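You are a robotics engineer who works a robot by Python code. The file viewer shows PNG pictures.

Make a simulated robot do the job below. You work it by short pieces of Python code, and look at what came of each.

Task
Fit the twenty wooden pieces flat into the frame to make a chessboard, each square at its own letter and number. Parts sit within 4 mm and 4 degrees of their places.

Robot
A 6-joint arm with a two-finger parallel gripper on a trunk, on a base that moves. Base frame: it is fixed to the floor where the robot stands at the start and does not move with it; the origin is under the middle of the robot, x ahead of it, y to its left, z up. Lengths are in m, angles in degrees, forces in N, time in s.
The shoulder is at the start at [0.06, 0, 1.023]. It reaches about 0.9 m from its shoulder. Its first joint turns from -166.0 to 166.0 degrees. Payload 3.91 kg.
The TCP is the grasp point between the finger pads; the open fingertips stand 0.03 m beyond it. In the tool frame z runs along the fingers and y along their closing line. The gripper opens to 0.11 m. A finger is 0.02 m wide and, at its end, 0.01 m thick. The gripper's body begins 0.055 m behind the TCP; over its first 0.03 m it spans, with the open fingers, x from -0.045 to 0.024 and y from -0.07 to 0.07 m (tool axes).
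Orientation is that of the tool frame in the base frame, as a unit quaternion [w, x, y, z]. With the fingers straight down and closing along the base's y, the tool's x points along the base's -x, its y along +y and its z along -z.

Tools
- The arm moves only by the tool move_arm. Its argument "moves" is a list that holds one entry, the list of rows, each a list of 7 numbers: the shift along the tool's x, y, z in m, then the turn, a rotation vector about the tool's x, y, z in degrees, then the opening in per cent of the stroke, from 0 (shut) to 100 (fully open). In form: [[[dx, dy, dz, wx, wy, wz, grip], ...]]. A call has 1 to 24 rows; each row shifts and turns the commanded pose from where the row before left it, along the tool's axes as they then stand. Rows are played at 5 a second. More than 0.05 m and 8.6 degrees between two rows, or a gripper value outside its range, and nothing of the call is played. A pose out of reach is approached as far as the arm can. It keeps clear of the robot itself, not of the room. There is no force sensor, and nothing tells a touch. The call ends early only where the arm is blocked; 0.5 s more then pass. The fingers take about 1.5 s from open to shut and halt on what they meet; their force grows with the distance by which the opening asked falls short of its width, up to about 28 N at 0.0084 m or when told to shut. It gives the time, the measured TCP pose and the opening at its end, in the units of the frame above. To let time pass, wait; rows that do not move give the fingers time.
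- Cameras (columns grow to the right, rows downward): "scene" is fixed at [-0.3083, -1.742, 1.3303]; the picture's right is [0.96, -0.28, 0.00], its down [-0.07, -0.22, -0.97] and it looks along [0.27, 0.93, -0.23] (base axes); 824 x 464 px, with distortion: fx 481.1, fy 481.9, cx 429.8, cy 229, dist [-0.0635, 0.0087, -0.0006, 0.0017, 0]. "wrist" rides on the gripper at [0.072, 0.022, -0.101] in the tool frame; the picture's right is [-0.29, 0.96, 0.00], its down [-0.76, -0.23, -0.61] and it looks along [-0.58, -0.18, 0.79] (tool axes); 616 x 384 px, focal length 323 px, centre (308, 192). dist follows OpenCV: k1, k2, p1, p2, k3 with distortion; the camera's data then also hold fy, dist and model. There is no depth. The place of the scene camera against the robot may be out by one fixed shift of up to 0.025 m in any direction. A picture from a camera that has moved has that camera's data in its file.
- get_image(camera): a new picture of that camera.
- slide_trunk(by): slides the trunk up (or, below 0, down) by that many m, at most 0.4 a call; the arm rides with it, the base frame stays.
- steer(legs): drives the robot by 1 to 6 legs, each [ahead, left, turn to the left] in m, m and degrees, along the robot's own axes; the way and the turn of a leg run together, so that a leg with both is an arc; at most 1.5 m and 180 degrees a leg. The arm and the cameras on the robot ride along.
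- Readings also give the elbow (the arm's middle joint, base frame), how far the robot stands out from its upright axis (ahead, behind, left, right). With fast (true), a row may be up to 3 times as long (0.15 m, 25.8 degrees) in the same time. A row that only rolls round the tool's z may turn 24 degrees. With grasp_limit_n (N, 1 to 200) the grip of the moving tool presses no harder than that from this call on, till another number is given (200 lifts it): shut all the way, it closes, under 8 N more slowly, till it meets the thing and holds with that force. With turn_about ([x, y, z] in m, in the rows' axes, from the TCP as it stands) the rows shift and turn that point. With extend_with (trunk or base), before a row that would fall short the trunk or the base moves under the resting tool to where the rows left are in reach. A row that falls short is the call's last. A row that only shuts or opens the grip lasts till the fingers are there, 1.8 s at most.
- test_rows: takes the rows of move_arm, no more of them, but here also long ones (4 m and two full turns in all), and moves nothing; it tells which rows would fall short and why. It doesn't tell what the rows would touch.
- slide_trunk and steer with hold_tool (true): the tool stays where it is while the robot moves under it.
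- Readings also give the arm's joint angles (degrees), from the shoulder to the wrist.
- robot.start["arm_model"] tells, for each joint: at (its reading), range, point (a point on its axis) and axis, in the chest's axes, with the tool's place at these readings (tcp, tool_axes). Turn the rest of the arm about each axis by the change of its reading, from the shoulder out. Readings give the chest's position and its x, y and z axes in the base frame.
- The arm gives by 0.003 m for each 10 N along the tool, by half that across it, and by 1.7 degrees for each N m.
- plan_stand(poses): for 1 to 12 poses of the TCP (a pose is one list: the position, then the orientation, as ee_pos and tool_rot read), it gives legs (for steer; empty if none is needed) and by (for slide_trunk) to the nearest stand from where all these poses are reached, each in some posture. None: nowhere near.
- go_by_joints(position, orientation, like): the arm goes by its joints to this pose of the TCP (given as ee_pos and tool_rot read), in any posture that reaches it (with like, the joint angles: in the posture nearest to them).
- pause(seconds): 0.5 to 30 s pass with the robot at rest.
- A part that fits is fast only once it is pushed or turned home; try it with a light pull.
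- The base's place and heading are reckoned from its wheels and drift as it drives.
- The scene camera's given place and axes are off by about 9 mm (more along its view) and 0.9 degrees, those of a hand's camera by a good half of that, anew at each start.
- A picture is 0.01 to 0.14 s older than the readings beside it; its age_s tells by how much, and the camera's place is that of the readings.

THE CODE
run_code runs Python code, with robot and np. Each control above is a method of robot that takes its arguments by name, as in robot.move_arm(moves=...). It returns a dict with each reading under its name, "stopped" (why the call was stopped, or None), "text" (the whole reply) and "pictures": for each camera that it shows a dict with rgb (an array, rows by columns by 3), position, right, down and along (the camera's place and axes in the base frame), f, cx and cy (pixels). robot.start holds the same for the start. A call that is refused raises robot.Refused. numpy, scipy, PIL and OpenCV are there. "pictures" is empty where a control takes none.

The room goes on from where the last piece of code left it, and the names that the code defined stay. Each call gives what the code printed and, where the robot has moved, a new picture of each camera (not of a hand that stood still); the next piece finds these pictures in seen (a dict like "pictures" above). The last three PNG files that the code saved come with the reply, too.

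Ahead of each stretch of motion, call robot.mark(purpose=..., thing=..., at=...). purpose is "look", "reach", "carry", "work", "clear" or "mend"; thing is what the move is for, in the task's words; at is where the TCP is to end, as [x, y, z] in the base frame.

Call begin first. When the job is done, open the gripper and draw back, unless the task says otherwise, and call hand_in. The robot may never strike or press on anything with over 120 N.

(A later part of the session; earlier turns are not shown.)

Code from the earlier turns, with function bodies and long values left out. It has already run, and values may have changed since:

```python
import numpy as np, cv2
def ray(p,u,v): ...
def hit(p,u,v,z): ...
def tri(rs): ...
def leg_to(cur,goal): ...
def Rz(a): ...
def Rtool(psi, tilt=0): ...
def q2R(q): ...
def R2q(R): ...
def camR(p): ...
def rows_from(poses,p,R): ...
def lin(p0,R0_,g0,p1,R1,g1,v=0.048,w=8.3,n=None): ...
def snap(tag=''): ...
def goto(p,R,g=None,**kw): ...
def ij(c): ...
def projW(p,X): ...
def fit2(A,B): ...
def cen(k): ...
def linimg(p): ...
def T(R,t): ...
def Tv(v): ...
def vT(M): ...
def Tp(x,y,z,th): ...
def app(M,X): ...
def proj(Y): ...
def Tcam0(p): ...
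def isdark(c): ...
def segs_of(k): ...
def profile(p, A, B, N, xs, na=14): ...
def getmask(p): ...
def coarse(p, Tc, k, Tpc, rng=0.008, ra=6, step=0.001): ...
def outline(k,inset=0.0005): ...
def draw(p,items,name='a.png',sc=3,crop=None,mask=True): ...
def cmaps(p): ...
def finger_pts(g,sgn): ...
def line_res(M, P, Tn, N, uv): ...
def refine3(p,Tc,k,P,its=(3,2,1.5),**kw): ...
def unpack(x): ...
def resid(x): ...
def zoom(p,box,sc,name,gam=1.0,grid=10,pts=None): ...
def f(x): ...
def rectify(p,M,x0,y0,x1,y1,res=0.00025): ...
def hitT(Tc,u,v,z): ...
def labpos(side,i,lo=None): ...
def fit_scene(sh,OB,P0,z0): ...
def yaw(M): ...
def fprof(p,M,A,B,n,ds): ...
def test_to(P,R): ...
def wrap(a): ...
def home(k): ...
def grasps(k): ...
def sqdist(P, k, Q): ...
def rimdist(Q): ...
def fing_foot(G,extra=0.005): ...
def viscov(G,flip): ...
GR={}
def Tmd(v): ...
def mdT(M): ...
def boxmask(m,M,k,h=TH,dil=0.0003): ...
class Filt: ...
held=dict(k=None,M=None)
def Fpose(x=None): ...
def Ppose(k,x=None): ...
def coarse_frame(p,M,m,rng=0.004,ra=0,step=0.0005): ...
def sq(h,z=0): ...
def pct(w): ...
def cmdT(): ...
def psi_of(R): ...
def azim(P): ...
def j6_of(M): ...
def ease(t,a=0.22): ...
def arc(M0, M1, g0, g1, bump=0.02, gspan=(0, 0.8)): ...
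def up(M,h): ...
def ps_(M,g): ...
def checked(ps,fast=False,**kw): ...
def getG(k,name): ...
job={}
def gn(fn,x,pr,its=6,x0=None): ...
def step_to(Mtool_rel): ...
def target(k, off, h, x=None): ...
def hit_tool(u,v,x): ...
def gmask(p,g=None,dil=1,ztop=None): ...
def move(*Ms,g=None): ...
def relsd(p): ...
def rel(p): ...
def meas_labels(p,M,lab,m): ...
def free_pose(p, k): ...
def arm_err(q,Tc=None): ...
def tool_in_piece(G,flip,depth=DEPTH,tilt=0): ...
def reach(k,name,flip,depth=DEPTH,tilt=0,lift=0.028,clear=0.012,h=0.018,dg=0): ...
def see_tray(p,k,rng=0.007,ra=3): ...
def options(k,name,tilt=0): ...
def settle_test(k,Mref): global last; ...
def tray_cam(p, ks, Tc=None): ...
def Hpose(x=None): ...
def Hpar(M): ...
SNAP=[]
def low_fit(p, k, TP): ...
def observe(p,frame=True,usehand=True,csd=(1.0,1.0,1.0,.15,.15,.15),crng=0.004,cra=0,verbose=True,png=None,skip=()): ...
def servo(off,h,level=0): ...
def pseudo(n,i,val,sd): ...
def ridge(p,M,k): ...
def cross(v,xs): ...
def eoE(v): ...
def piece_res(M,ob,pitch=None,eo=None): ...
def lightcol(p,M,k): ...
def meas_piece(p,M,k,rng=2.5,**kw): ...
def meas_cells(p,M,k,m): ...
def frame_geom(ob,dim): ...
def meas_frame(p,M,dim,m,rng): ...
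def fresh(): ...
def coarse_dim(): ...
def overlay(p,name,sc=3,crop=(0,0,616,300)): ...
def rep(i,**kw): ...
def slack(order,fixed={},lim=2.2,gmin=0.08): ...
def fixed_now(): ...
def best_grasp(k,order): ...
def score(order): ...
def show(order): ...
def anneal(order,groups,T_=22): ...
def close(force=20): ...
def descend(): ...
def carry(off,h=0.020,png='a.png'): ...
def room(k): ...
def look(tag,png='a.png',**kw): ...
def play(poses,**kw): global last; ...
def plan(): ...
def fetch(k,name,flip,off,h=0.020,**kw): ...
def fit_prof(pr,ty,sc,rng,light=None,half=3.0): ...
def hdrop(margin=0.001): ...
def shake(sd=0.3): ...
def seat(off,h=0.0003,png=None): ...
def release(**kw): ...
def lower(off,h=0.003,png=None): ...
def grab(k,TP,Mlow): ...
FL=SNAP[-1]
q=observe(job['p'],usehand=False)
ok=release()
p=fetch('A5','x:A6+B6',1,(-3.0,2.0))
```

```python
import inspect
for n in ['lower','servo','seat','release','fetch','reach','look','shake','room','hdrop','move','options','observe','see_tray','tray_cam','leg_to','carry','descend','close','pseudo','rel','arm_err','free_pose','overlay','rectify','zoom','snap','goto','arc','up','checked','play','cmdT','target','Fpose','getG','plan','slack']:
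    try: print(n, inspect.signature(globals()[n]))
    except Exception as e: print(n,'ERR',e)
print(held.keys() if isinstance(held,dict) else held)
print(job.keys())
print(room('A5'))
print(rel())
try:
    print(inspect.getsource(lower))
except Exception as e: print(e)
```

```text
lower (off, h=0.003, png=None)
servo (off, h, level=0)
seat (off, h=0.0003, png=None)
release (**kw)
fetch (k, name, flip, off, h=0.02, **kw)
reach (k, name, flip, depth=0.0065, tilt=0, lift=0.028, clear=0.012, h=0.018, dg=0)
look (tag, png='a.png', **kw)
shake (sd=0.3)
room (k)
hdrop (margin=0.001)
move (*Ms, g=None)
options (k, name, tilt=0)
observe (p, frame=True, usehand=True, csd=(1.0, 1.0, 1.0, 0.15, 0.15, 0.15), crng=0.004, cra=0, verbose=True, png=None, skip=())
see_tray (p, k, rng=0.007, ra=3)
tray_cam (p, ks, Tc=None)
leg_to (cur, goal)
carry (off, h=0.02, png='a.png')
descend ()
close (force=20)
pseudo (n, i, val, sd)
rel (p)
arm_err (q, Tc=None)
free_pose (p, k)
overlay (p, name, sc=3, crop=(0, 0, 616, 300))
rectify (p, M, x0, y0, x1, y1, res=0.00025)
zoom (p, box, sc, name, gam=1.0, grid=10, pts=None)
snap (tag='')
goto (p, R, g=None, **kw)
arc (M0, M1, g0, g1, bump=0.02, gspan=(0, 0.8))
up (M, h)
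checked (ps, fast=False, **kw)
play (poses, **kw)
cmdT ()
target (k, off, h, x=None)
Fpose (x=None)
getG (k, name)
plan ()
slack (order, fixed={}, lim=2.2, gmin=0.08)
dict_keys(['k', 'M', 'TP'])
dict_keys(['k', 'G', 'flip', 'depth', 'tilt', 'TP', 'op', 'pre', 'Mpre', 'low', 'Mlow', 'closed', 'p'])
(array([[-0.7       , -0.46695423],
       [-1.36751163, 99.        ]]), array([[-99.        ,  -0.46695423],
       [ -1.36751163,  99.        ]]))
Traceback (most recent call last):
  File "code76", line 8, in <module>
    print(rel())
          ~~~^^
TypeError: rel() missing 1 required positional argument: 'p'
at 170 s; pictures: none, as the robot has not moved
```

```python
robot.mark(purpose='carry',thing='wooden piece A5-A6-B5-B6',at=[float(v) for v in target('A5',(0,0),0.0)[:3,3]])
r=lower((-2.8,1.0),0.009,png='a.png')
print(r)
print(room('A5'))
```

```text
t 171.2 err [-1.3  0.5 -1.4] grip 0.0585 J [38.4, 53.9, 0.0, 66.9, -0.5, 59.0, -26.0]
  obs edges:8/0.5 labels:4/0.3 E6:11/0.1 B4:2/0.1 dC [-0.89 -0.59 -0.29  0.07  0.02 -0.02] H [-1.28 -0.18 -0.05 -0.12  0.12 -0.16]
   in piece from home [-3.89  1.91  8.07  0.04  0.18 -0.32] sd [0.13 0.23 0.27] arm [ 0.46 -1.54 -1.4  -0.14 -0.07 -0.2 ]
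{'position': array([0.6774, 0.0448, 0.9589]), 'right': array([ 0.8558, -0.5174, -0.0078]), 'down': array([-0.4058, -0.6805,  0.6102]), 'along': array([-0.3209, -0.519 , -0.7922]), 'f': 323.2, 'cx': 308.0, 'cy': 192.0, 'age_s': 0.054, 'rgb': array([[[236, 197, 141],
        [236, 194, 141],
        [235, 194, 141],
        ...,
        [243, 234, 192],
        [243, 234, 191],
        [241, 231, 189]],

       [[236, 196, 140],
        [236, 194, 140],
        [236, 195, 141],
        ...,
        [244, 234, 193],
        [244, 234, 192],
        [243, 233, 191]],

       [[237, 195, 140],
        [238, 196, 142],
        [235, 194, 140],
        ...,
        [242, 233, 193],
        [243, 233, 192],
        [243, 234, 193]],

       ...,

       [[ 84,  65,  48],
        [ 86,  66,  49],
        [ 86,  66,  50],
        ...,
        [ 46,  47,  53],
        [ 47,  48,  54],
        [ 47,  47,  54]],

       [[ 78,  58,  43],
        [ 78,  58,  43],
        [ 78,  58,  44],
        ...,
        [ 47,  48,  54],
        [ 46,  47,  52],
        [ 46,  46,  52]],

       [[ 74,  54,  40],
        [ 74,  53,  41],
        [ 70,  50,  38],
        ...,
        [ 47,  48,  54],
        [ 46,  47,  53],
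        [ 45,  46,  52]]], shape=(384, 616, 3), dtype=uint8), 'tag': 'in A5', 'read': {'stopped': None, 'time': 171.2, 'ee_pos': [0.6382, -0.0185, 0.8581], 'tool_rot': [-0.003, 0.789, 0.615, -0.003], 'grip_width': 0.0585, 'joint angles': [38.4, 53.9, 0.0, 66.9, -0.5, 59.0, -26.0], 'elbow': [0.8198, 0.1857, 1.2609], "joints allow a turn about the tool's z of": [190.0, -140.0], 'trunk travel left (down, up)': [-0.463, 0.127], 'robot x, y, heading': [0.9982, 0.458, -92.0], 'stands out': [0.548, 0.296, 0.296, 0.403], 'chest position': [0.9995, 0.4592, 1.0224], 'chest axes': [[-0.0354, -0.9994, -0.0008], [0.9994, -0.0354, 0.0004], [-0.0005, -0.0008, 1.0]]}, 'cmd': array([[ 0.24303602,  0.97000801, -0.00423603,  0.6395064 ],
       [ 0.97001716, -0.24303169,  0.00151725, -0.01897256],
       [ 0.00044226, -0.00447777, -0.99998988,  0.85949981],
       [ 0.        ,  0.        ,  0.        ,  1.        ]]), 'mask': array([[1, 1, 1, ..., 1, 1, 1],
       [1, 0, 0, ..., 0, 0, 1],
       [1, 0, 0, ..., 0, 0, 1],
       ...,
       [1, 1, 1, ..., 1, 1, 1],
       [1, 1, 1, ..., 1, 1, 1],
       [1, 1, 1, ..., 1, 1, 1]], shape=(384, 616), dtype=uint8), 'lin': array([[[0.8433697 , 0.5668098 , 0.27157742],
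        [0.8433697 , 0.54799354, 0.27157742],
        [0.8355278 , 0.54799354, 0.27157742],
        ...,
        [0.8993845 , 0.82772577, 0.5356416 ],
        [0.8993845 , 0.82772577, 0.5295232 ],
        [0.8831797 , 0.8045591 , 0.5174014 ]],

       [[0.8433697 , 0.5604992 , 0.26735806],
        [0.8433697 , 0.54799354, 0.26735806],
        [0.8433697 , 0.5542271 , 0.27157742],
        ...,
        [0.90754724, 0.82772577, 0.54179835],
        [0.90754724, 0.82772577, 0.5356416 ],
        [0.8993845 , 0.8199637 , 0.5295232 ]],

       [[0.85125166, 0.5542271 , 0.26735806],
        [0.8591736 , 0.5604992 , 0.27583286],
        [0.8355278 , 0.54799354, 0.26735806],
        ...,
        [0.89126205, 0.8199637 , 0.54179835],
        [0.8993845 , 0.8199637 , 0.5356416 ],
        [0.8993845 , 0.82772577, 0.54179835]],

       ...,

       [[0.08690125, 0.04943346, 0.02537128],
        [0.09151835, 0.05112205, 0.02654868],
        [0.09151835, 0.05112205, 0.02775528],
        ...,
        [0.02310356, 0.02422294, 0.03155139],
        [0.02422294, 0.02537128, 0.03287591],
        [0.02422294, 0.02422294, 0.03287591]],

       [[0.07382777, 0.03847274, 0.01991784],
        [0.07382777, 0.03847274, 0.01991784],
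        [0.07382777, 0.03847274, 0.02095113],
        ...,
        [0.02422294, 0.02537128, 0.03287591],
        [0.02310356, 0.02422294, 0.03025652],
        [0.02310356, 0.02310356, 0.03025652]],

       [[0.06575388, 0.03287591, 0.01698805],
        [0.06575388, 0.03155139, 0.01793643],
        [0.05818718, 0.02775528, 0.01517524],
        ...,
        [0.02422294, 0.02537128, 0.03287591],
        [0.02310356, 0.02422294, 0.03155139],
        [0.02201299, 0.02310356, 0.03025652]]], shape=(384, 616, 3), dtype=float32), 'cm2': (array([[0.95      , 0.9       , 0.9       , ..., 1.        , 1.        , 1.        ],
       [0.93333334, 0.9       , 0.9166667 , ..., 1.        , 1.        , 1.        ],
       [0.9166667 , 0.93333334, 0.9       , ..., 1.        , 1.        , 1.        ],
       ...,
       [0.        , 0.        , 0.        , ..., 0.        , 0.        , 0.        ],
       [0.        , 0.        , 0.        , ..., 0.        , 0.        , 0.        ],
       [0.        , 0.        , 0.        , ..., 0.        , 0.        , 0.        ]], shape=(384, 616), dtype=float32), array([[0.        , 0.04102564, 0.02051258, ..., 0.        , 0.        , 0.        ],
       [0.        , 0.04102564, 0.01632643, ..., 0.        , 0.        , 0.        ],
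       [0.03673458, 0.03248692, 0.02051258, ..., 0.        , 0.        , 0.        ],
       ...,
       [0.2909088 , 0.33432817, 0.33432817, ..., 0.        , 0.        , 0.        ],
       [0.48813534, 0.48813534, 0.48813534, ..., 0.        , 0.        , 0.        ],
       [0.55854535, 0.6542221 , 0.55215687, ..., 0.        , 0.        , 0.        ]], shape=(384, 616), dtype=float32)), 'fob': array([[ -1.        ,   0.        ,   0.        ,  -0.105     , 142.53915911,  53.60567169,   0.29298817,  -0.53743043],
       [ -1.        ,   0.        ,   0.        ,  -0.091     , 161.41834463,  85.32529449,   0.28564898,  -0.53743043],
       [ -1.        ,   0.        ,   0.        ,  -0.077     , 178.21968869, 113.68693595,   0.28523423,  -0.53743043],
       [ -1.        ,   0.        ,   0.        ,  -0.063     , 193.38841993, 139.12599196,   0.27128168,  -0.53743043],
       [ -1.        ,   0.        ,   0.        ,   0.007     , 250.58321989, 235.56555553,   0.25043502,  -0.53743043],
       [ -1.        ,   0.        ,   3.        ,  -0.105     , 201.14635318,  30.12594456,   0.49242156,  -0.35617928],
       [ -1.        ,   0.        ,   3.        ,  -0.091     , 217.03821687,  62.85382796,   0.54261665,  -0.35617928],
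       [ -1.        ,   0.        ,   3.        ,  -0.077     , 230.90408295,  92.2516245 ,   0.54399335,  -0.35617928]]), 'cam': array([[ 0.85428648, -0.41419228, -0.31406905,  0.67856644],
       [-0.51980223, -0.68013967, -0.51692907,  0.04415358],
       [ 0.00049721,  0.60485931, -0.7963322 ,  0.96171787],
       [ 0.        ,  0.        ,  0.        ,  1.        ]]), 'MF': array([[ 0.95355417, -0.30120797,  0.00286297,  0.1013343 ],
       [-0.24131907, -0.75820255,  0.60571776, -0.01339023],
       [-0.18027631, -0.57827559, -0.79567443,  0.16998237],
       [ 0.        ,  0.        ,  0.        ,  1.        ]]), 'dC': array([-0.88980143, -0.59481544, -0.2934491 ,  0.06590065,  0.01540164, -0.01767626]), 'H': array([[ 0.95519825, -0.29590349,  0.00611812,  0.00229315],
       [-0.23903018, -0.75908729,  0.60551719, -0.00519216],
       [-0.17453047, -0.57985137, -0.79580871,  0.1556677 ],
       [ 0.        ,  0.        ,  0.        ,  1.        ]]), 'rel': array([-3.88682202,  1.90535454,  8.07468252,  0.04250922,  0.18212334, -0.31825211])}
(array([[-0.7       , -0.48275391],
       [-1.36524571, 99.        ]]), array([[-99.        ,  -0.48275391],
       [ -1.36524571,  99.        ]]))
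at 171 s; pictures: scene, wrist, a.png
```

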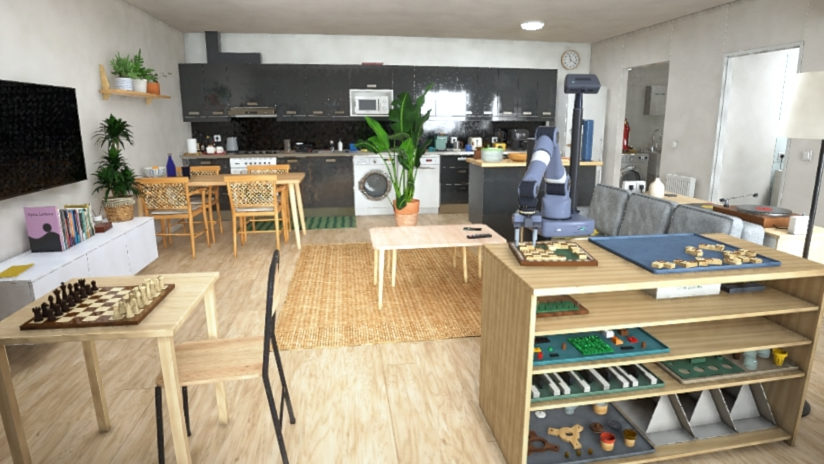

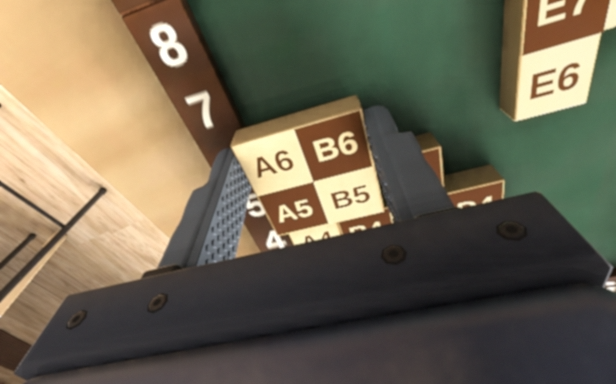

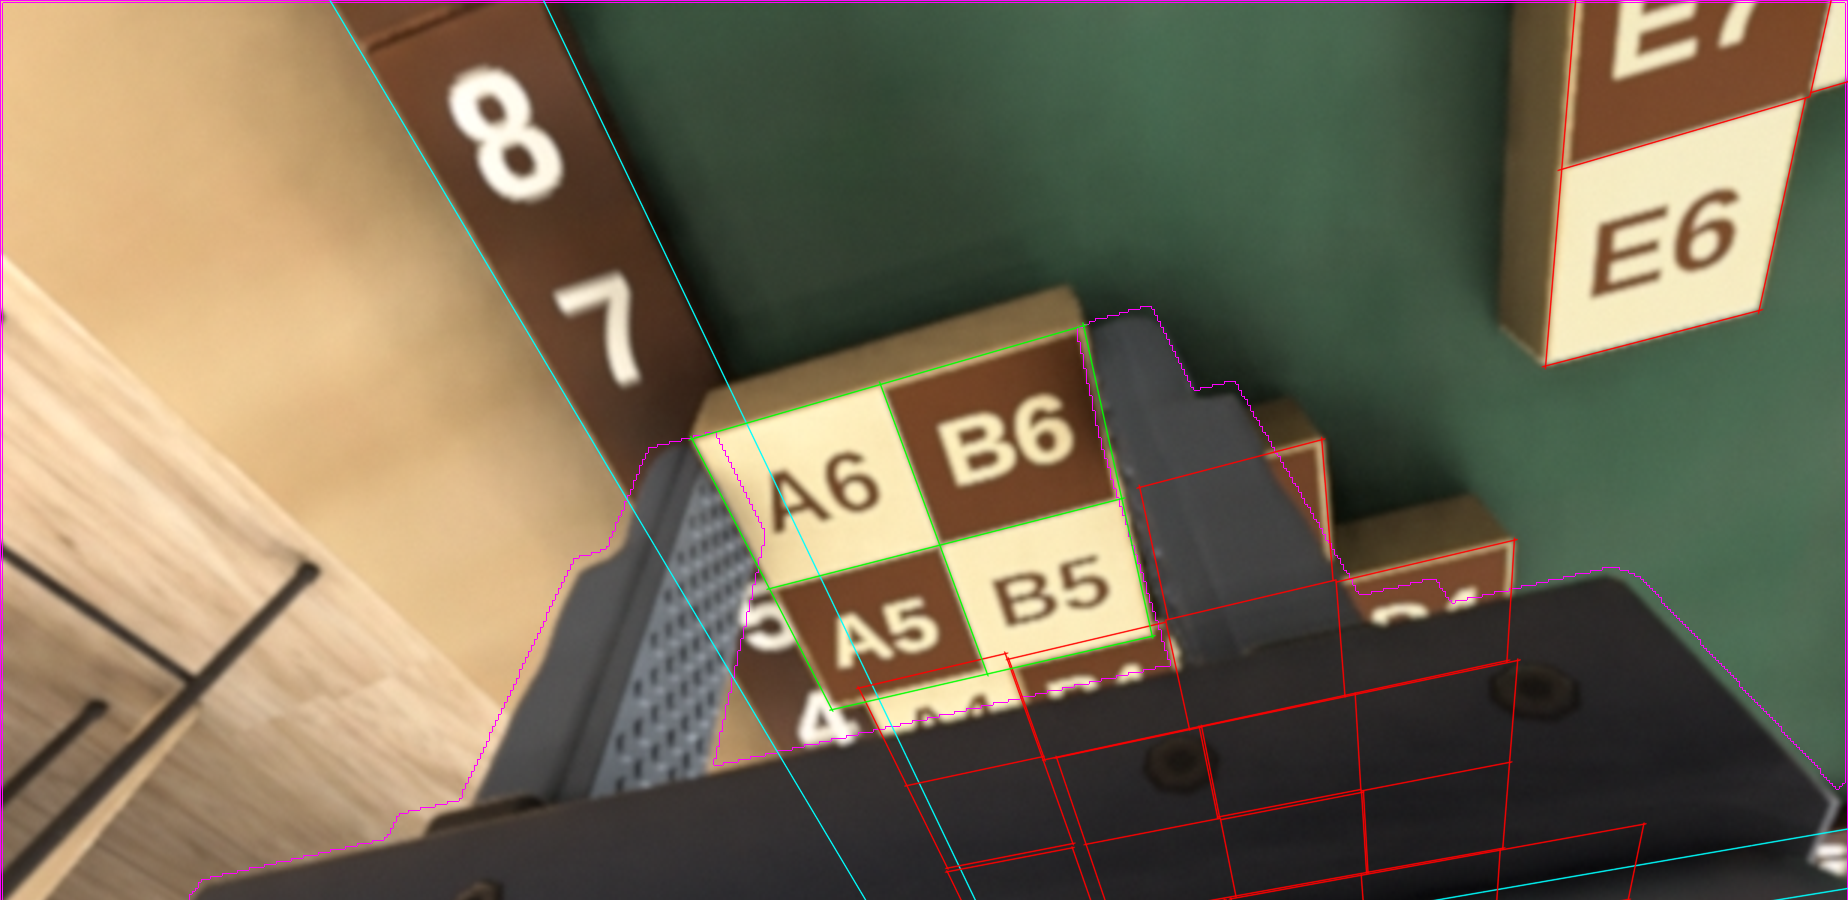

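```python
M1=servo((0.4,0.6),0.0087);move(M1);shake(0.4);FL.noise('B4',(0.8,0.3,0.5)) if False else None
_=look('side')
print(FL.g('B4'),room('A5'))
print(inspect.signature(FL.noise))
```

```text
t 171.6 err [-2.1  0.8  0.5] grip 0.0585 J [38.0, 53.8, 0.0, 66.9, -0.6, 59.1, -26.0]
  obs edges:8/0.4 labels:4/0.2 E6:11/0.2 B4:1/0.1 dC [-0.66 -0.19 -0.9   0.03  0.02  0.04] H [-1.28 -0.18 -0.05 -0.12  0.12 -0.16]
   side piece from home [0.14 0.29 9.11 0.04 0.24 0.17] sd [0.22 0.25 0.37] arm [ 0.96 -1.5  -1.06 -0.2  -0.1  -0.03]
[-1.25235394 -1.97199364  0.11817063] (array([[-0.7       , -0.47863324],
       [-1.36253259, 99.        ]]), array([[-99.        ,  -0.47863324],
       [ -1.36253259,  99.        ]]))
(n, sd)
at 172 s; pictures: scene, wrist, a.png
```

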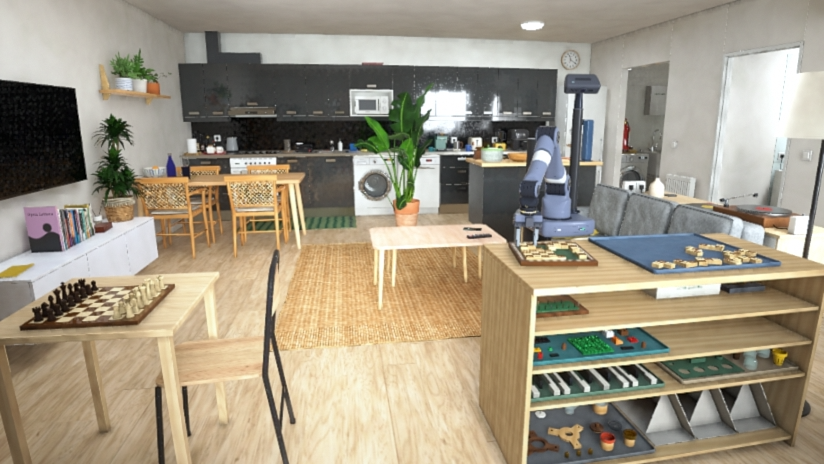

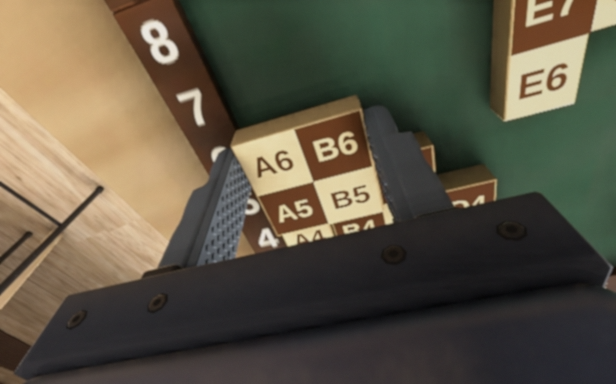

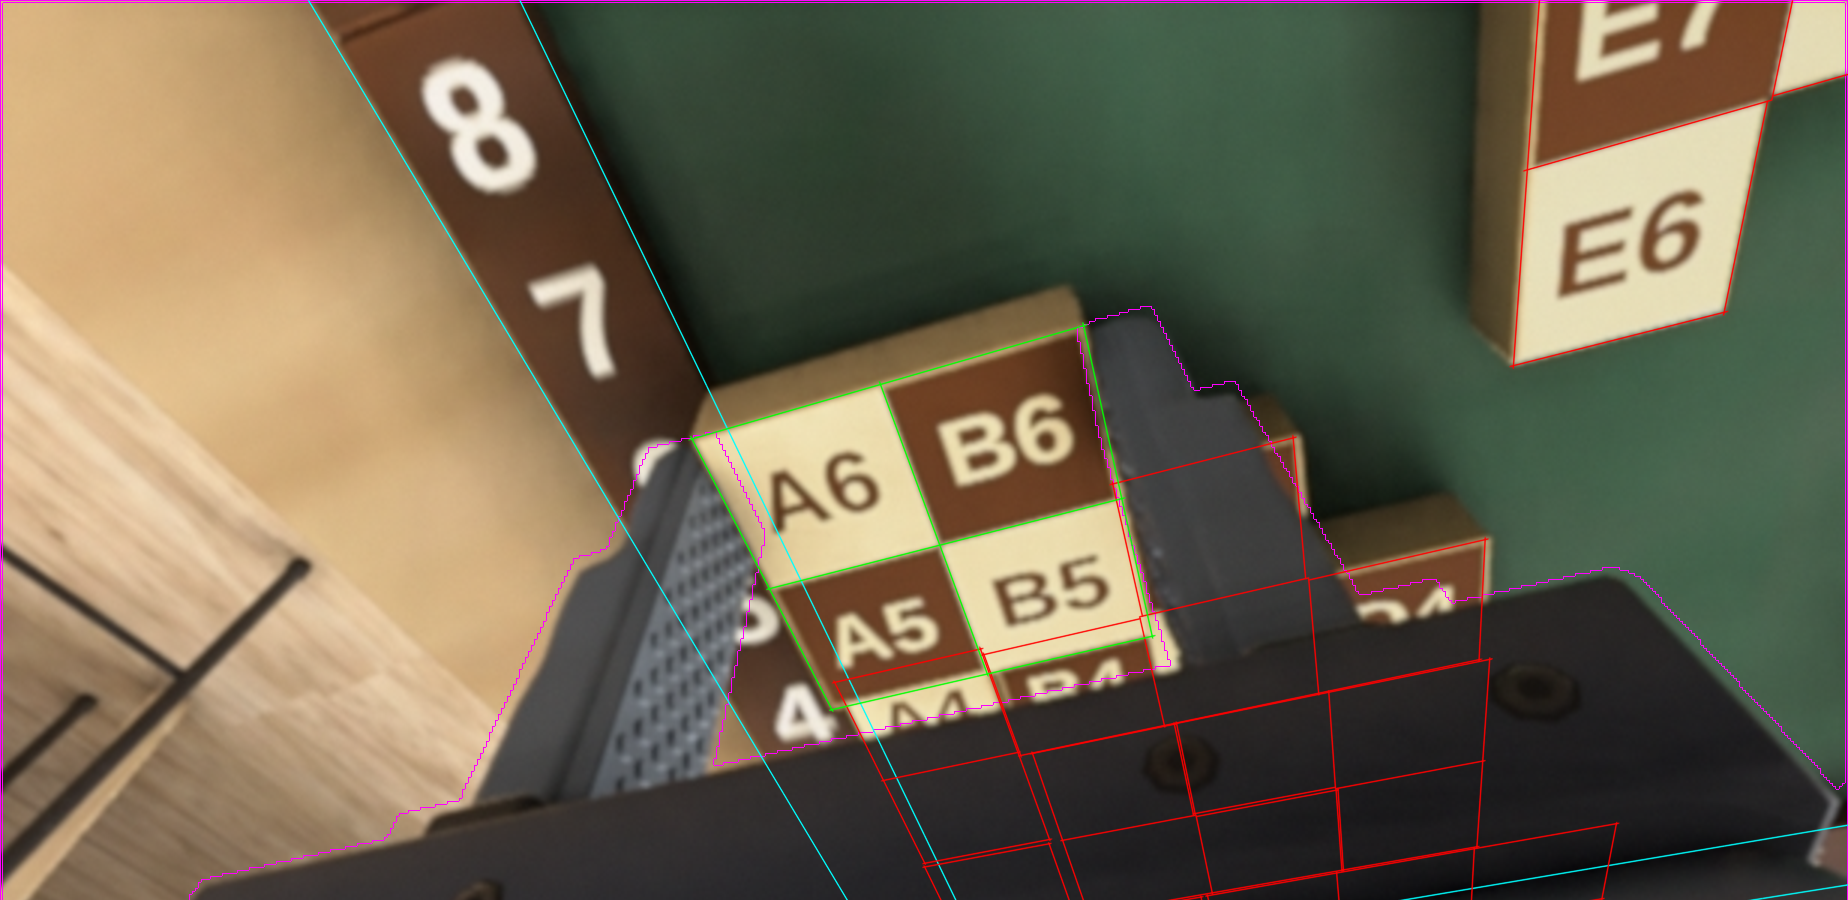

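```python
FL.x[FL.idx['B4']][0:1] if False else None
FL.noise('B4',np.array([0.8,0.3,0.5]))
M1=servo((0.1,0.0),0.0035);move(M1)
_=look('in')
print(FL.g('B4'),room('A5'))
```

```text
t 172.1 err [-0.1  0.9 -0.1] grip 0.0585 J [37.9, 54.2, 0.0, 67.1, -0.5, 58.6, -25.9]
  obs edges:10/0.3 labels:4/0.1 E6:11/0.2 dC [-0.44 -0.79 -0.19  0.01  0.02  0.03] H [-1.28 -0.18 -0.05 -0.12  0.12 -0.16]
   in piece from home [0.96 0.65 3.86 0.2  0.13 0.19] sd [0.19 0.25 0.34] arm [ 0.26 -0.99 -0.62 -0.17  0.09  0.16]
[-1.2548112  -2.01063186  0.1038932 ] (array([[-0.7       , -0.4718778 ],
       [-1.36348865, 99.        ]]), array([[-99.        ,  -0.4718778 ],
       [ -1.36348865,  99.        ]]))
at 172 s; pictures: scene, wrist, a.png
```

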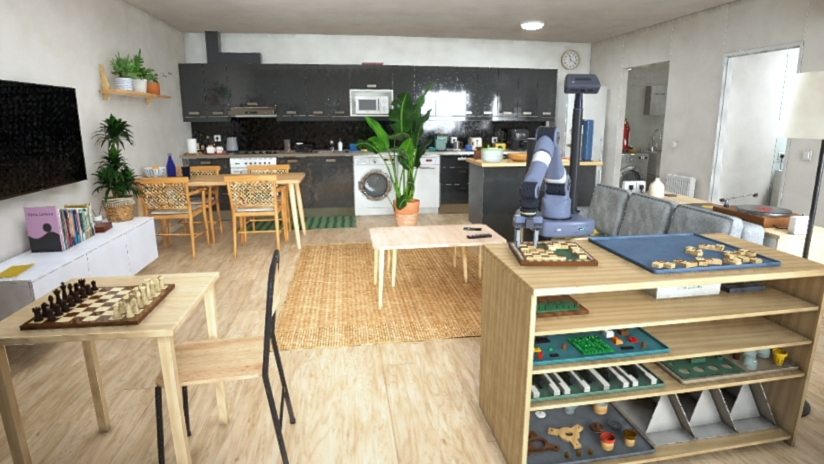

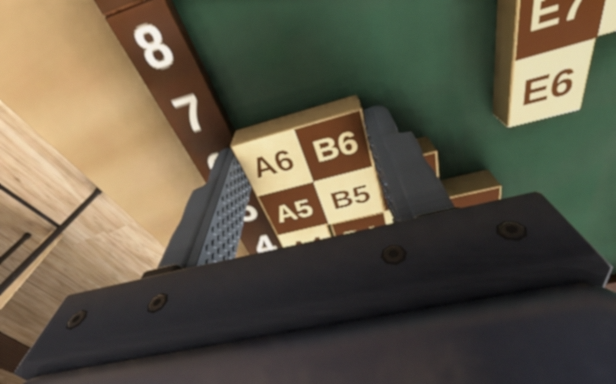

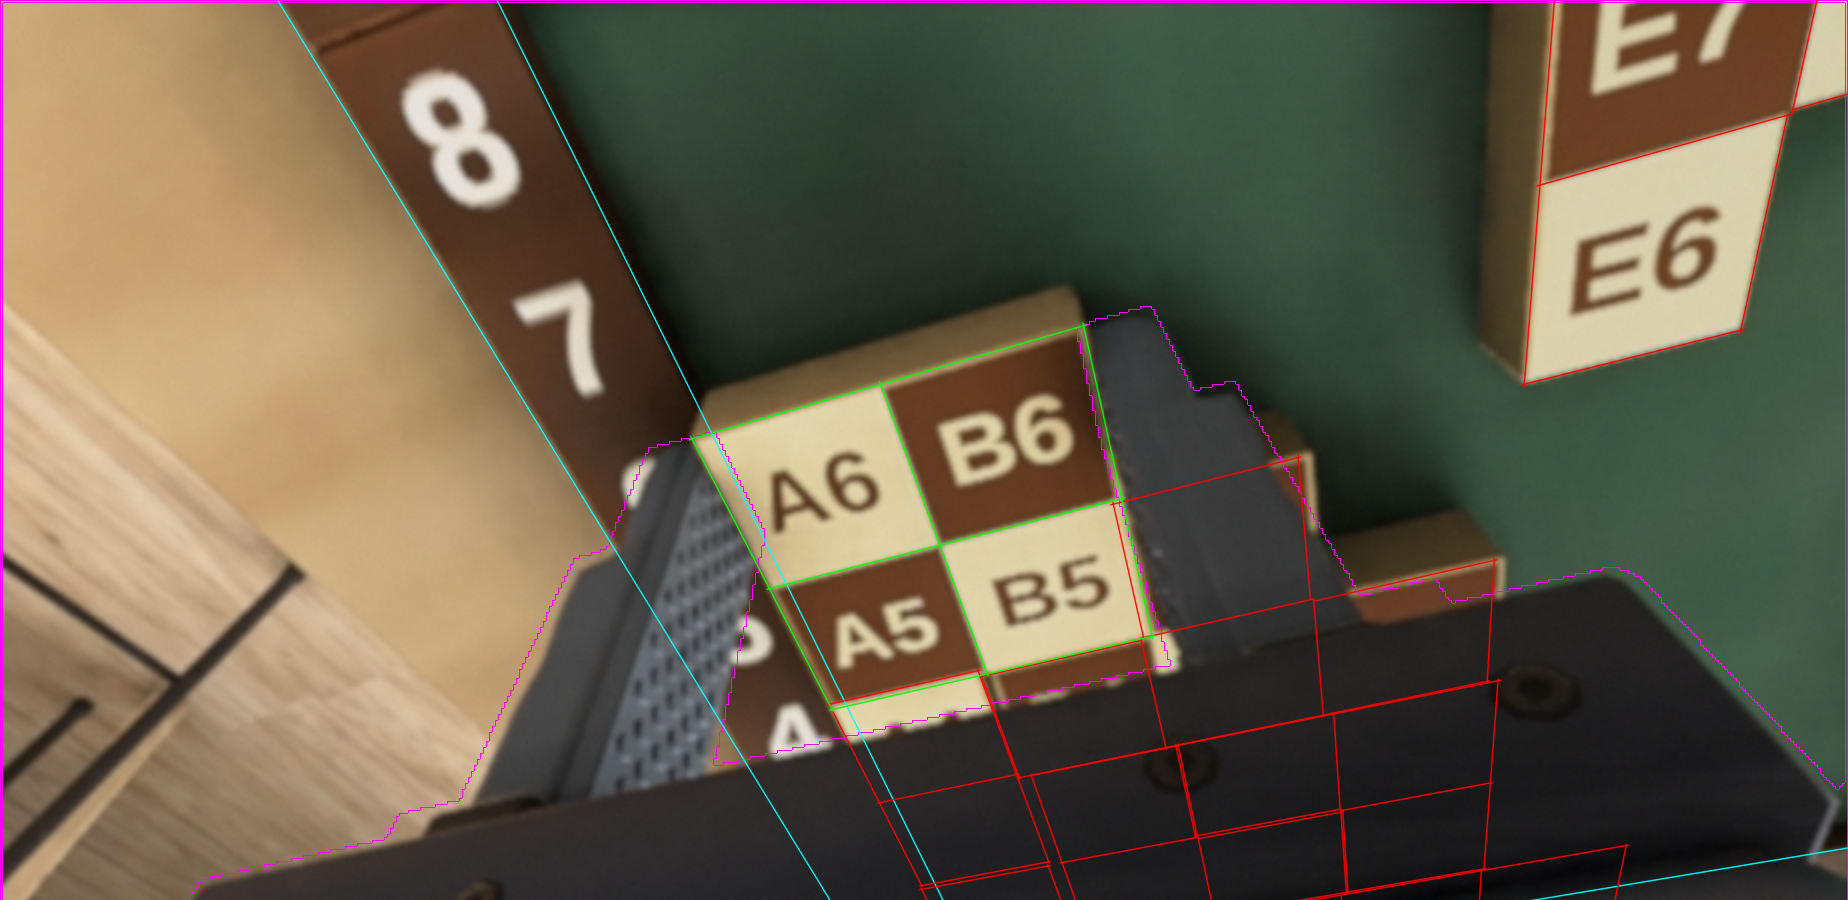

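```python
pseudo('B4',0,0.3,0.2); FL.noise('B4',np.array([0.5,0.3,0.4]))
print(FL.g('B4'))
_=seat((-0.6,-1.2),0.0)
```

```text
[ 0.22754487 -2.01696061  0.10892813]
t 172.9 err [-1.3  0.3  1.2] grip 0.0585 J [38.0, 55.0, 0.0, 66.3, -0.5, 58.6, -25.5]
  !! piece moved in the hand? 25 [0.07 0.14 0.21 0.29 0.04 0.08]
  obs edges:10/0.3 labels:4/0.2 E6:11/0.2 B4:1/0.1 dC [-0.82 -0.25  0.01  0.    0.03 -0.02] H [-1.28 -0.18 -0.05 -0.12  0.12 -0.16]
   down piece from home [-0.79 -1.71 -0.09  0.21  0.15 -0.34] sd [0.19 0.25 0.34] arm [ 0.77 -0.73 -0.69 -0.2   0.09 -0.18]
at 173 s; pictures: scene, wrist
```

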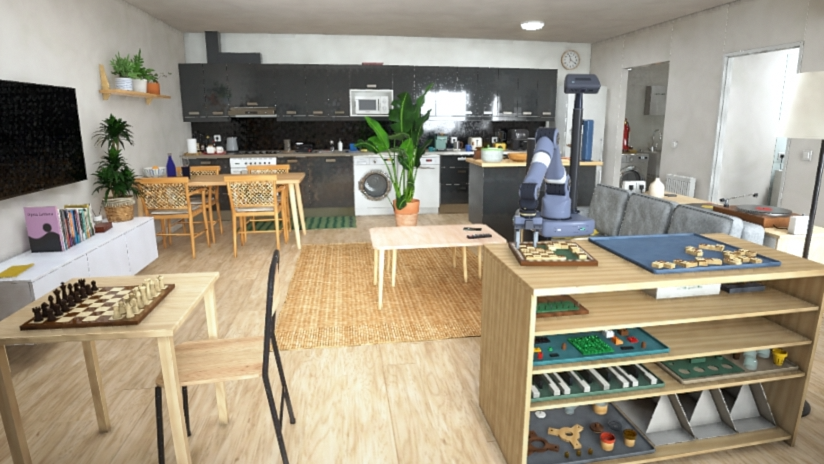

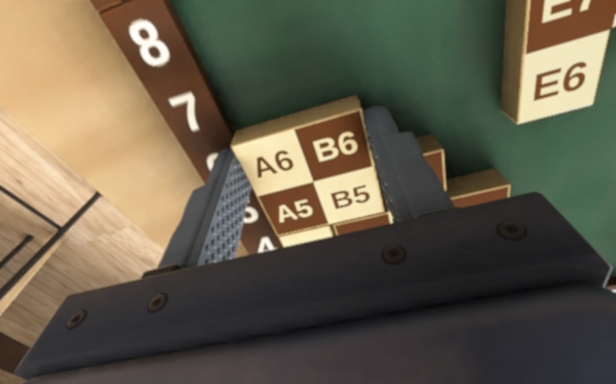

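```python
ok=release(png='a.png'); print(ok)
for k in ['A5','B4','E6','A3']: print(k,FL.g(k))
print(room('B7'))
print(list(GR['B7']) if isinstance(GR['B7'],dict) else [g.get('name') if isinstance(g,dict) else g for g in GR['B7']])
options('B7','x:B7+C7')
```

```text
t 173.4 err [-1.5  0.6  1.5] grip 0.0664 J [38.0, 55.0, 0.0, 66.3, -0.5, 58.7, -25.5]
  obs edges:10/0.3 labels:4/0.4 E6:11/0.2 B4:1/0.2 A5:22/0.4 dC [-0.57 -0.23  0.02 -0.06 -0.01 -0.06] 
  laid A5 [-0.59 -1.69 -0.38] free fit [-0.55 -1.51  0.23  0.63 -0.12 -0.37] sd z,tilt [0.33 0.34 0.26] 26 0.15 zp [7.99] arm [ 0.71 -0.86 -0.25 -0.23  0.06 -0.16]
  all {'F8': [0.3, 0.7, 0.0], 'H5': [0.8, 1.1, 0.5], 'A1': [-1.1, -0.9, -0.3], 'C1': [-0.5, -0.9, 0.1], 'B2': [1.2, -1.2, -0.1], 'D2': [0.6, -1.3, -0.2], 'A3': [-0.5, -0.5, 0.0], 'H2': [0.0, -0.7, -0.0], 'E6': [0.8, -0.3, -0.3], 'B4': [0.6, -2.0, -0.1], 'A5': [-0.6, -1.7, -0.4]} [120.15 146.11   6.53   0.99]
True
A5 [-0.59470006 -1.68538805 -0.38299753]
B4 [ 0.62002151 -2.04913531 -0.09564421]
E6 [ 0.81400308 -0.3132467  -0.25459631]
A3 [-0.51980161 -0.5240353   0.00670663]
(array([[-1.24817703,  1.51094813],
       [-2.53940056, 99.        ]]), array([[-1.24817703,  1.51094813],
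       [-2.53940056, 99.        ]]))
['x:C6+D6', 'x:B7+C7', 'y:B7', 'y:C7+C6', 'y:D6']
B7 x:B7+C7 flip 0 j6 now -26 pick -68 place 155 wrist dist 0.678 0.511 vis 20 0.14
B7 x:B7+C7 flip 1 j6 now -26 pick 112 place -25 wrist dist 0.678 0.511 vis 13 0.46
at 173 s; pictures: scene, wrist, a.png
```

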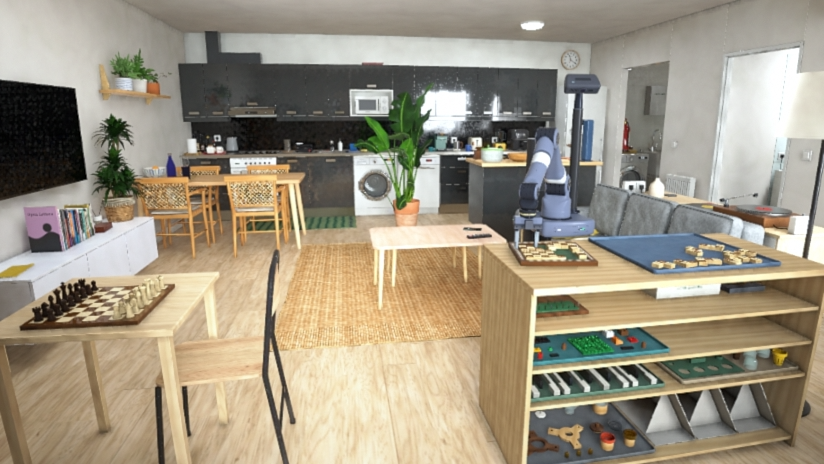

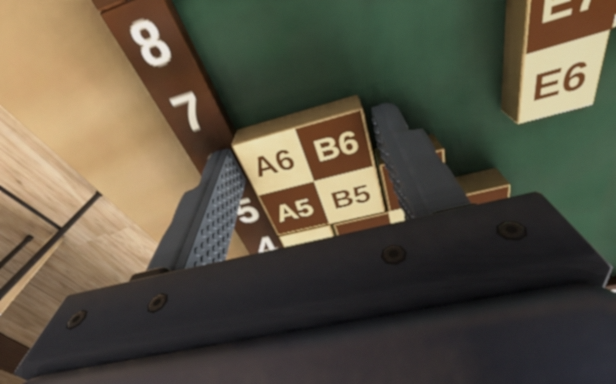

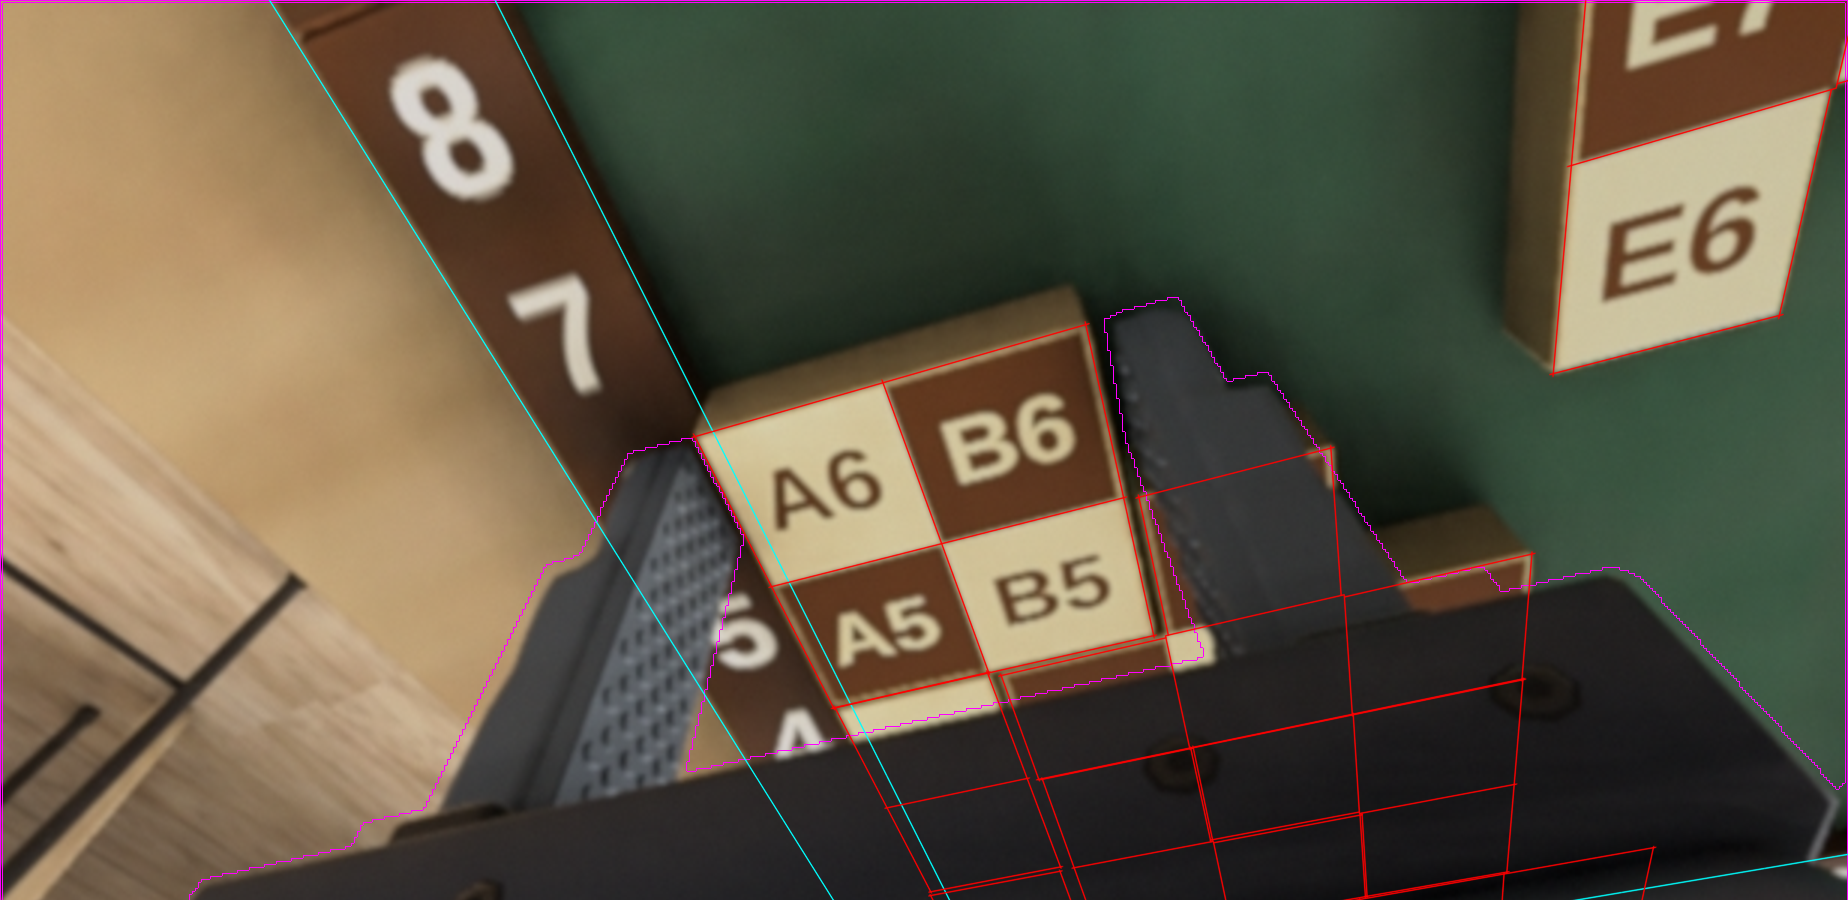

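```python
_=fetch('B7','x:B7+C7',0,(0.1,2.0),h=0.020)
```

```text
t 178.6 err [-1.5 -0.6 -1.4] grip 0.0706 J [-30.1, 76.4, 0.0, 19.4, 0.3, 84.3, -68.1]
  tray B7 score 0.91 vis 1.00 n 33 rms 0.23 world shift [4.1 2.1 0.1] 0.2
t 179.6 err [-0.8 -0.6 -1.2] grip 0.0706 J [-30.4, 77.7, 0.0, 20.8, 0.0, 81.6, -68.5]
  low n 28 rms 0.30 tool-frame error [ 0.04  0.54  0.54  0.22 -0.02  0.18]
t 180.6 err [-0.7 -0.3 -0.2] grip 0.0587 J [-30.4, 77.7, 0.0, 20.8, 0.0, 81.7, -68.5]
  obs held:26/1.0  H [ 0.27 -0.15  0.6  -0.19 -0.02  0.08]
Traceback (most recent call last):
  File "code82", line 1, in <module>
    _=fetch('B7','x:B7+C7',0,(0.1,2.0),h=0.020)
  File "code55", line 62, in fetch
    reach(k,name,flip,**kw);descend();close();p=carry(off,h);print('  room',room(k)[0].round(2).tolist());return p
                                                ~~~~~^^^^^^^
  File "code55", line 19, in carry
    ps,fast=arc(up(M0,0.028),up(M1,0.004),0,0,bump=0.02)
            ~~~^^^^^^^^^^^^^^^^^^^^^^^^^^^^^^^^^^^^^^^^^
  File "code29", line 23, in arc
    raise Exception('too long')
Exception: too long
at 181 s; pictures: scene, wrist
```

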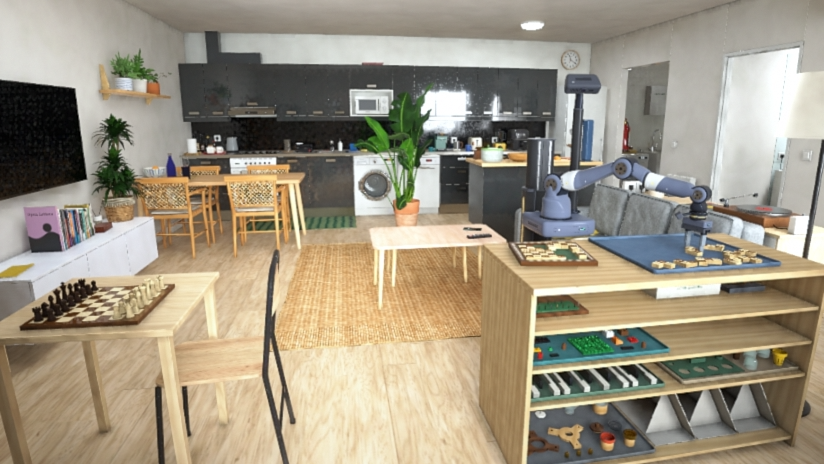

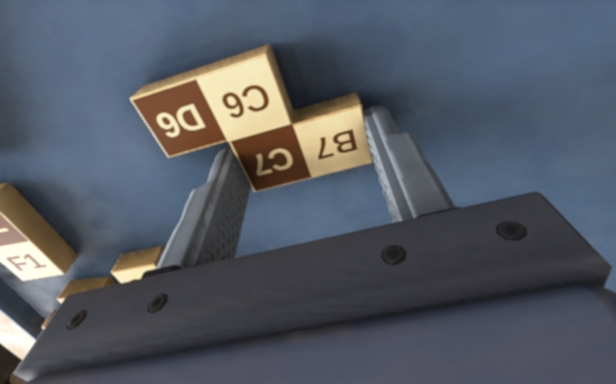

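```python
src=inspect.getsource(arc).replace("(True,0.06,13.5))","(True,0.06,13.5),(True,0.06,17.5),(True,0.06,20))")
exec(src)
_=carry((0.1,2.0),0.020);print(room('B7')[0].round(2).tolist())
```

```text
t 186.4 err [-2.2  0.3  0.6] grip 0.0587 J [36.8, 47.6, 0.0, 76.0, -0.1, 56.6, 154.9]
  obs held:23/0.9 edges:25/0.7 labels:8/0.9 F8:16/0.5 H5:5/0.8 E6:8/0.4 B4:1/0.0 A5:11/0.5 dC [-0.65 -0.52 -0.95 -0.22  0.07 -0.06] H [ 0.33 -0.07  0.47 -0.15  0.    0.11]
   hover piece from home [-1.62  0.2  23.44  0.46  0.09 -0.05] sd [0.12 0.15 0.21] arm [ 2.45 -0.78 -0.72 -0.27  0.37 -0.04]
[[-1.15, 1.74], [-2.34, 99.0]]
at 186 s; pictures: scene, wrist, a.png
```

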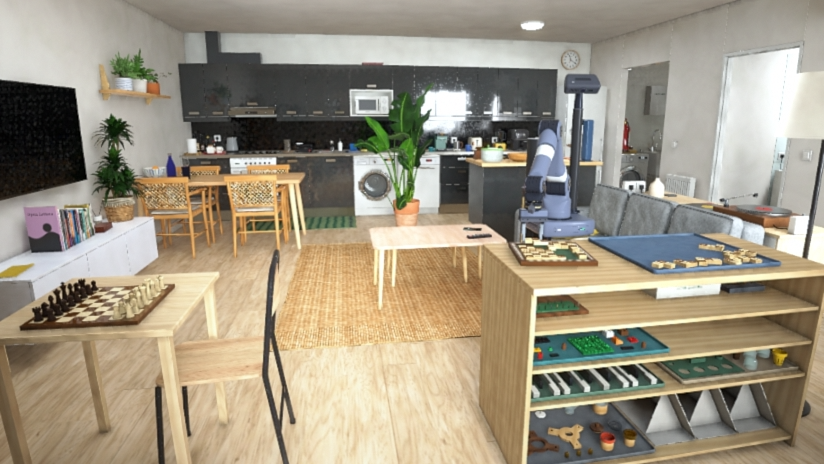

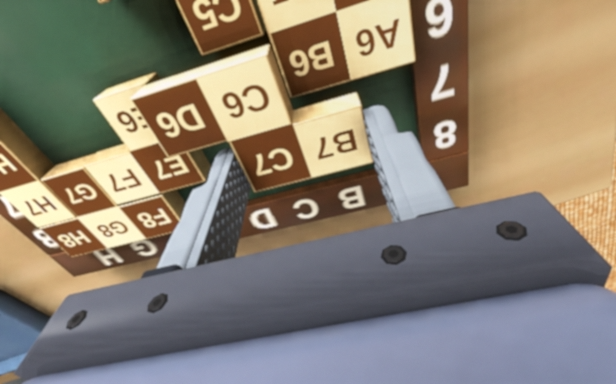

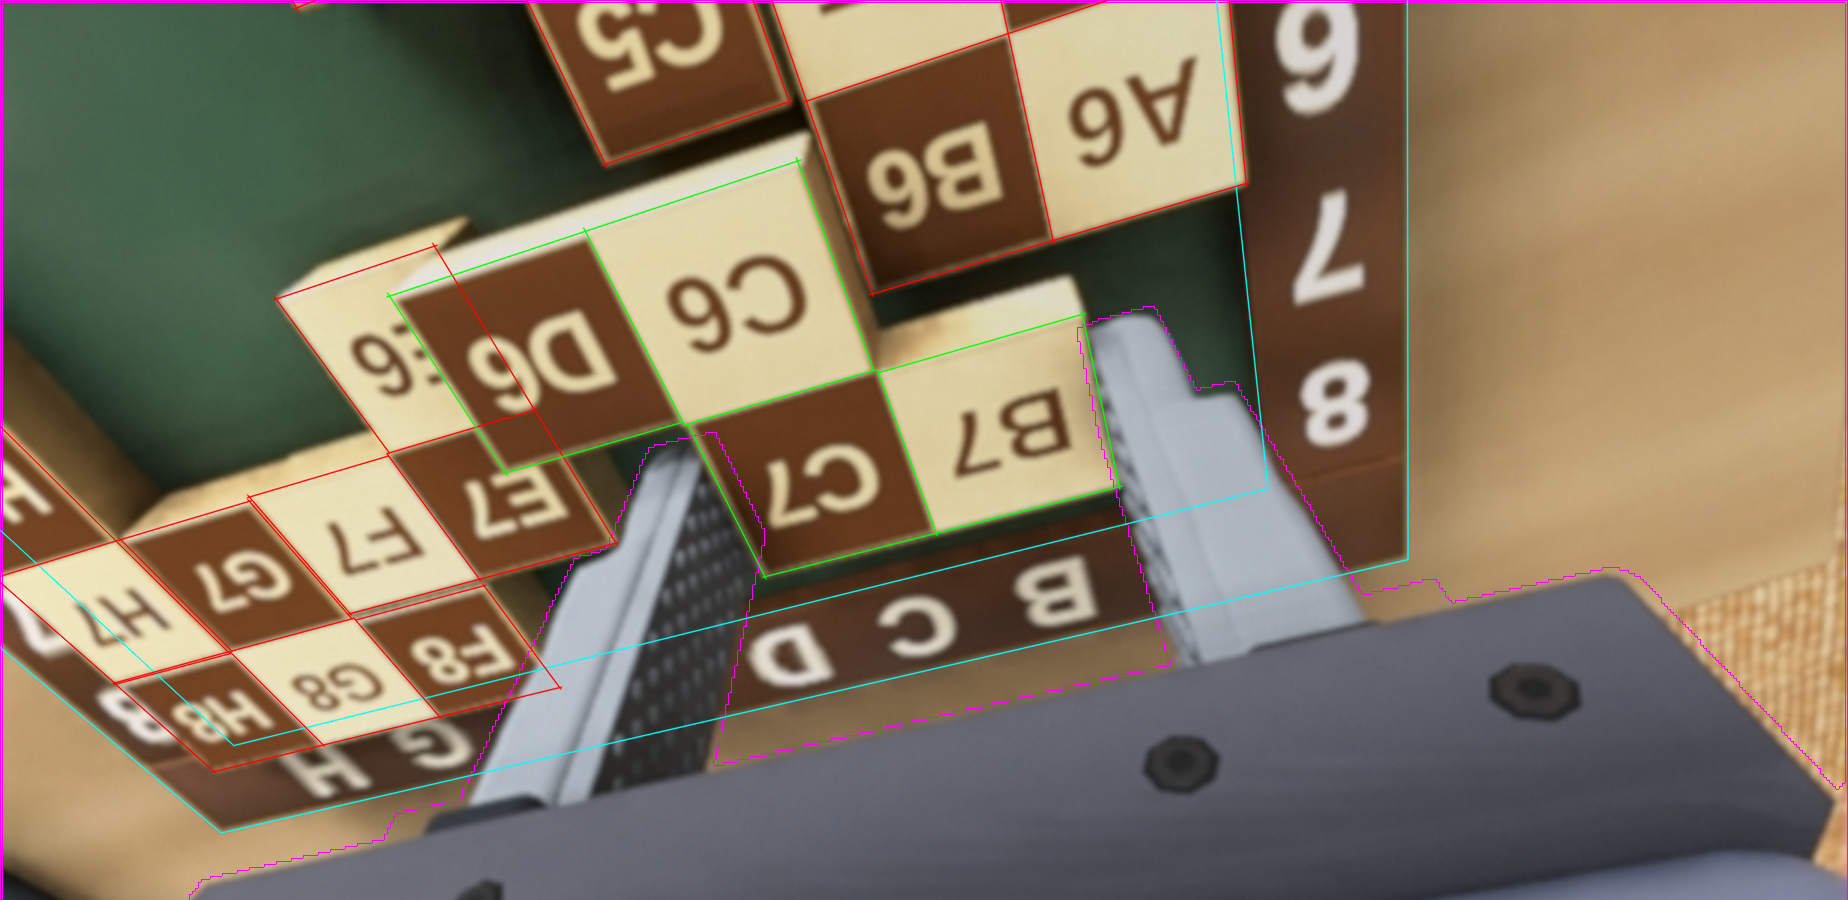

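```python
p=lower((0.3,1.0),0.017)
r_=p['rel'];rm=room('B7')[0];print(rm.round(2).tolist())
if rm[0,0]+0.3<r_[0]<rm[0,1]-0.3 and r_[1]>rm[1,0]+0.5:
    p=lower((0.3,0.8),0.003,png='a.png')
```

```text
t 187.4 err [-1.4  0.8  0.1] grip 0.0587 J [36.6, 48.0, 0.0, 76.6, -0.1, 55.6, 155.1]
  !! piece moved in the hand? 25 [-0.07 -0.07  0.14  0.39 -0.64 -0.09]
  obs edges:26/0.7 labels:8/0.8 F8:15/0.5 H5:3/0.4 E6:7/0.4 B4:1/0.0 A5:12/0.5 dC [-2.37 -1.12 -0.4  -0.14  0.09  0.11] H [ 0.33 -0.07  0.47 -0.15  0.    0.11]
   in piece from home [ 0.77  0.85 17.13  0.41  0.11 -0.04] sd [0.11 0.13 0.2 ] arm [ 1.78 -0.37 -0.3  -0.24  0.3  -0.07]
[[-1.15, 1.79], [-2.28, 99.0]]
t 188.3 err [-0.2  0.1  0.7] grip 0.0587 J [36.6, 49.5, 0.0, 76.6, -0.1, 54.0, 155.1]
  !! piece moved in the hand? 27 [-0.08 -0.15  0.2   0.88 -0.74  0.05]
  obs edges:19/1.0 labels:4/0.7 F8:14/0.6 E6:13/0.5 B4:2/0.3 A5:12/0.7 dC [-1.3  -0.74 -0.45 -0.11  0.05  0.1 ] H [ 0.33 -0.07  0.47 -0.15  0.    0.11]
   in piece from home [ 0.49 -0.03  3.15  0.42  0.11 -0.03] sd [0.11 0.13 0.19] arm [ 2.43 -0.07 -0.17 -0.23  0.31 -0.09]
at 188 s; pictures: scene, wrist, a.png
```

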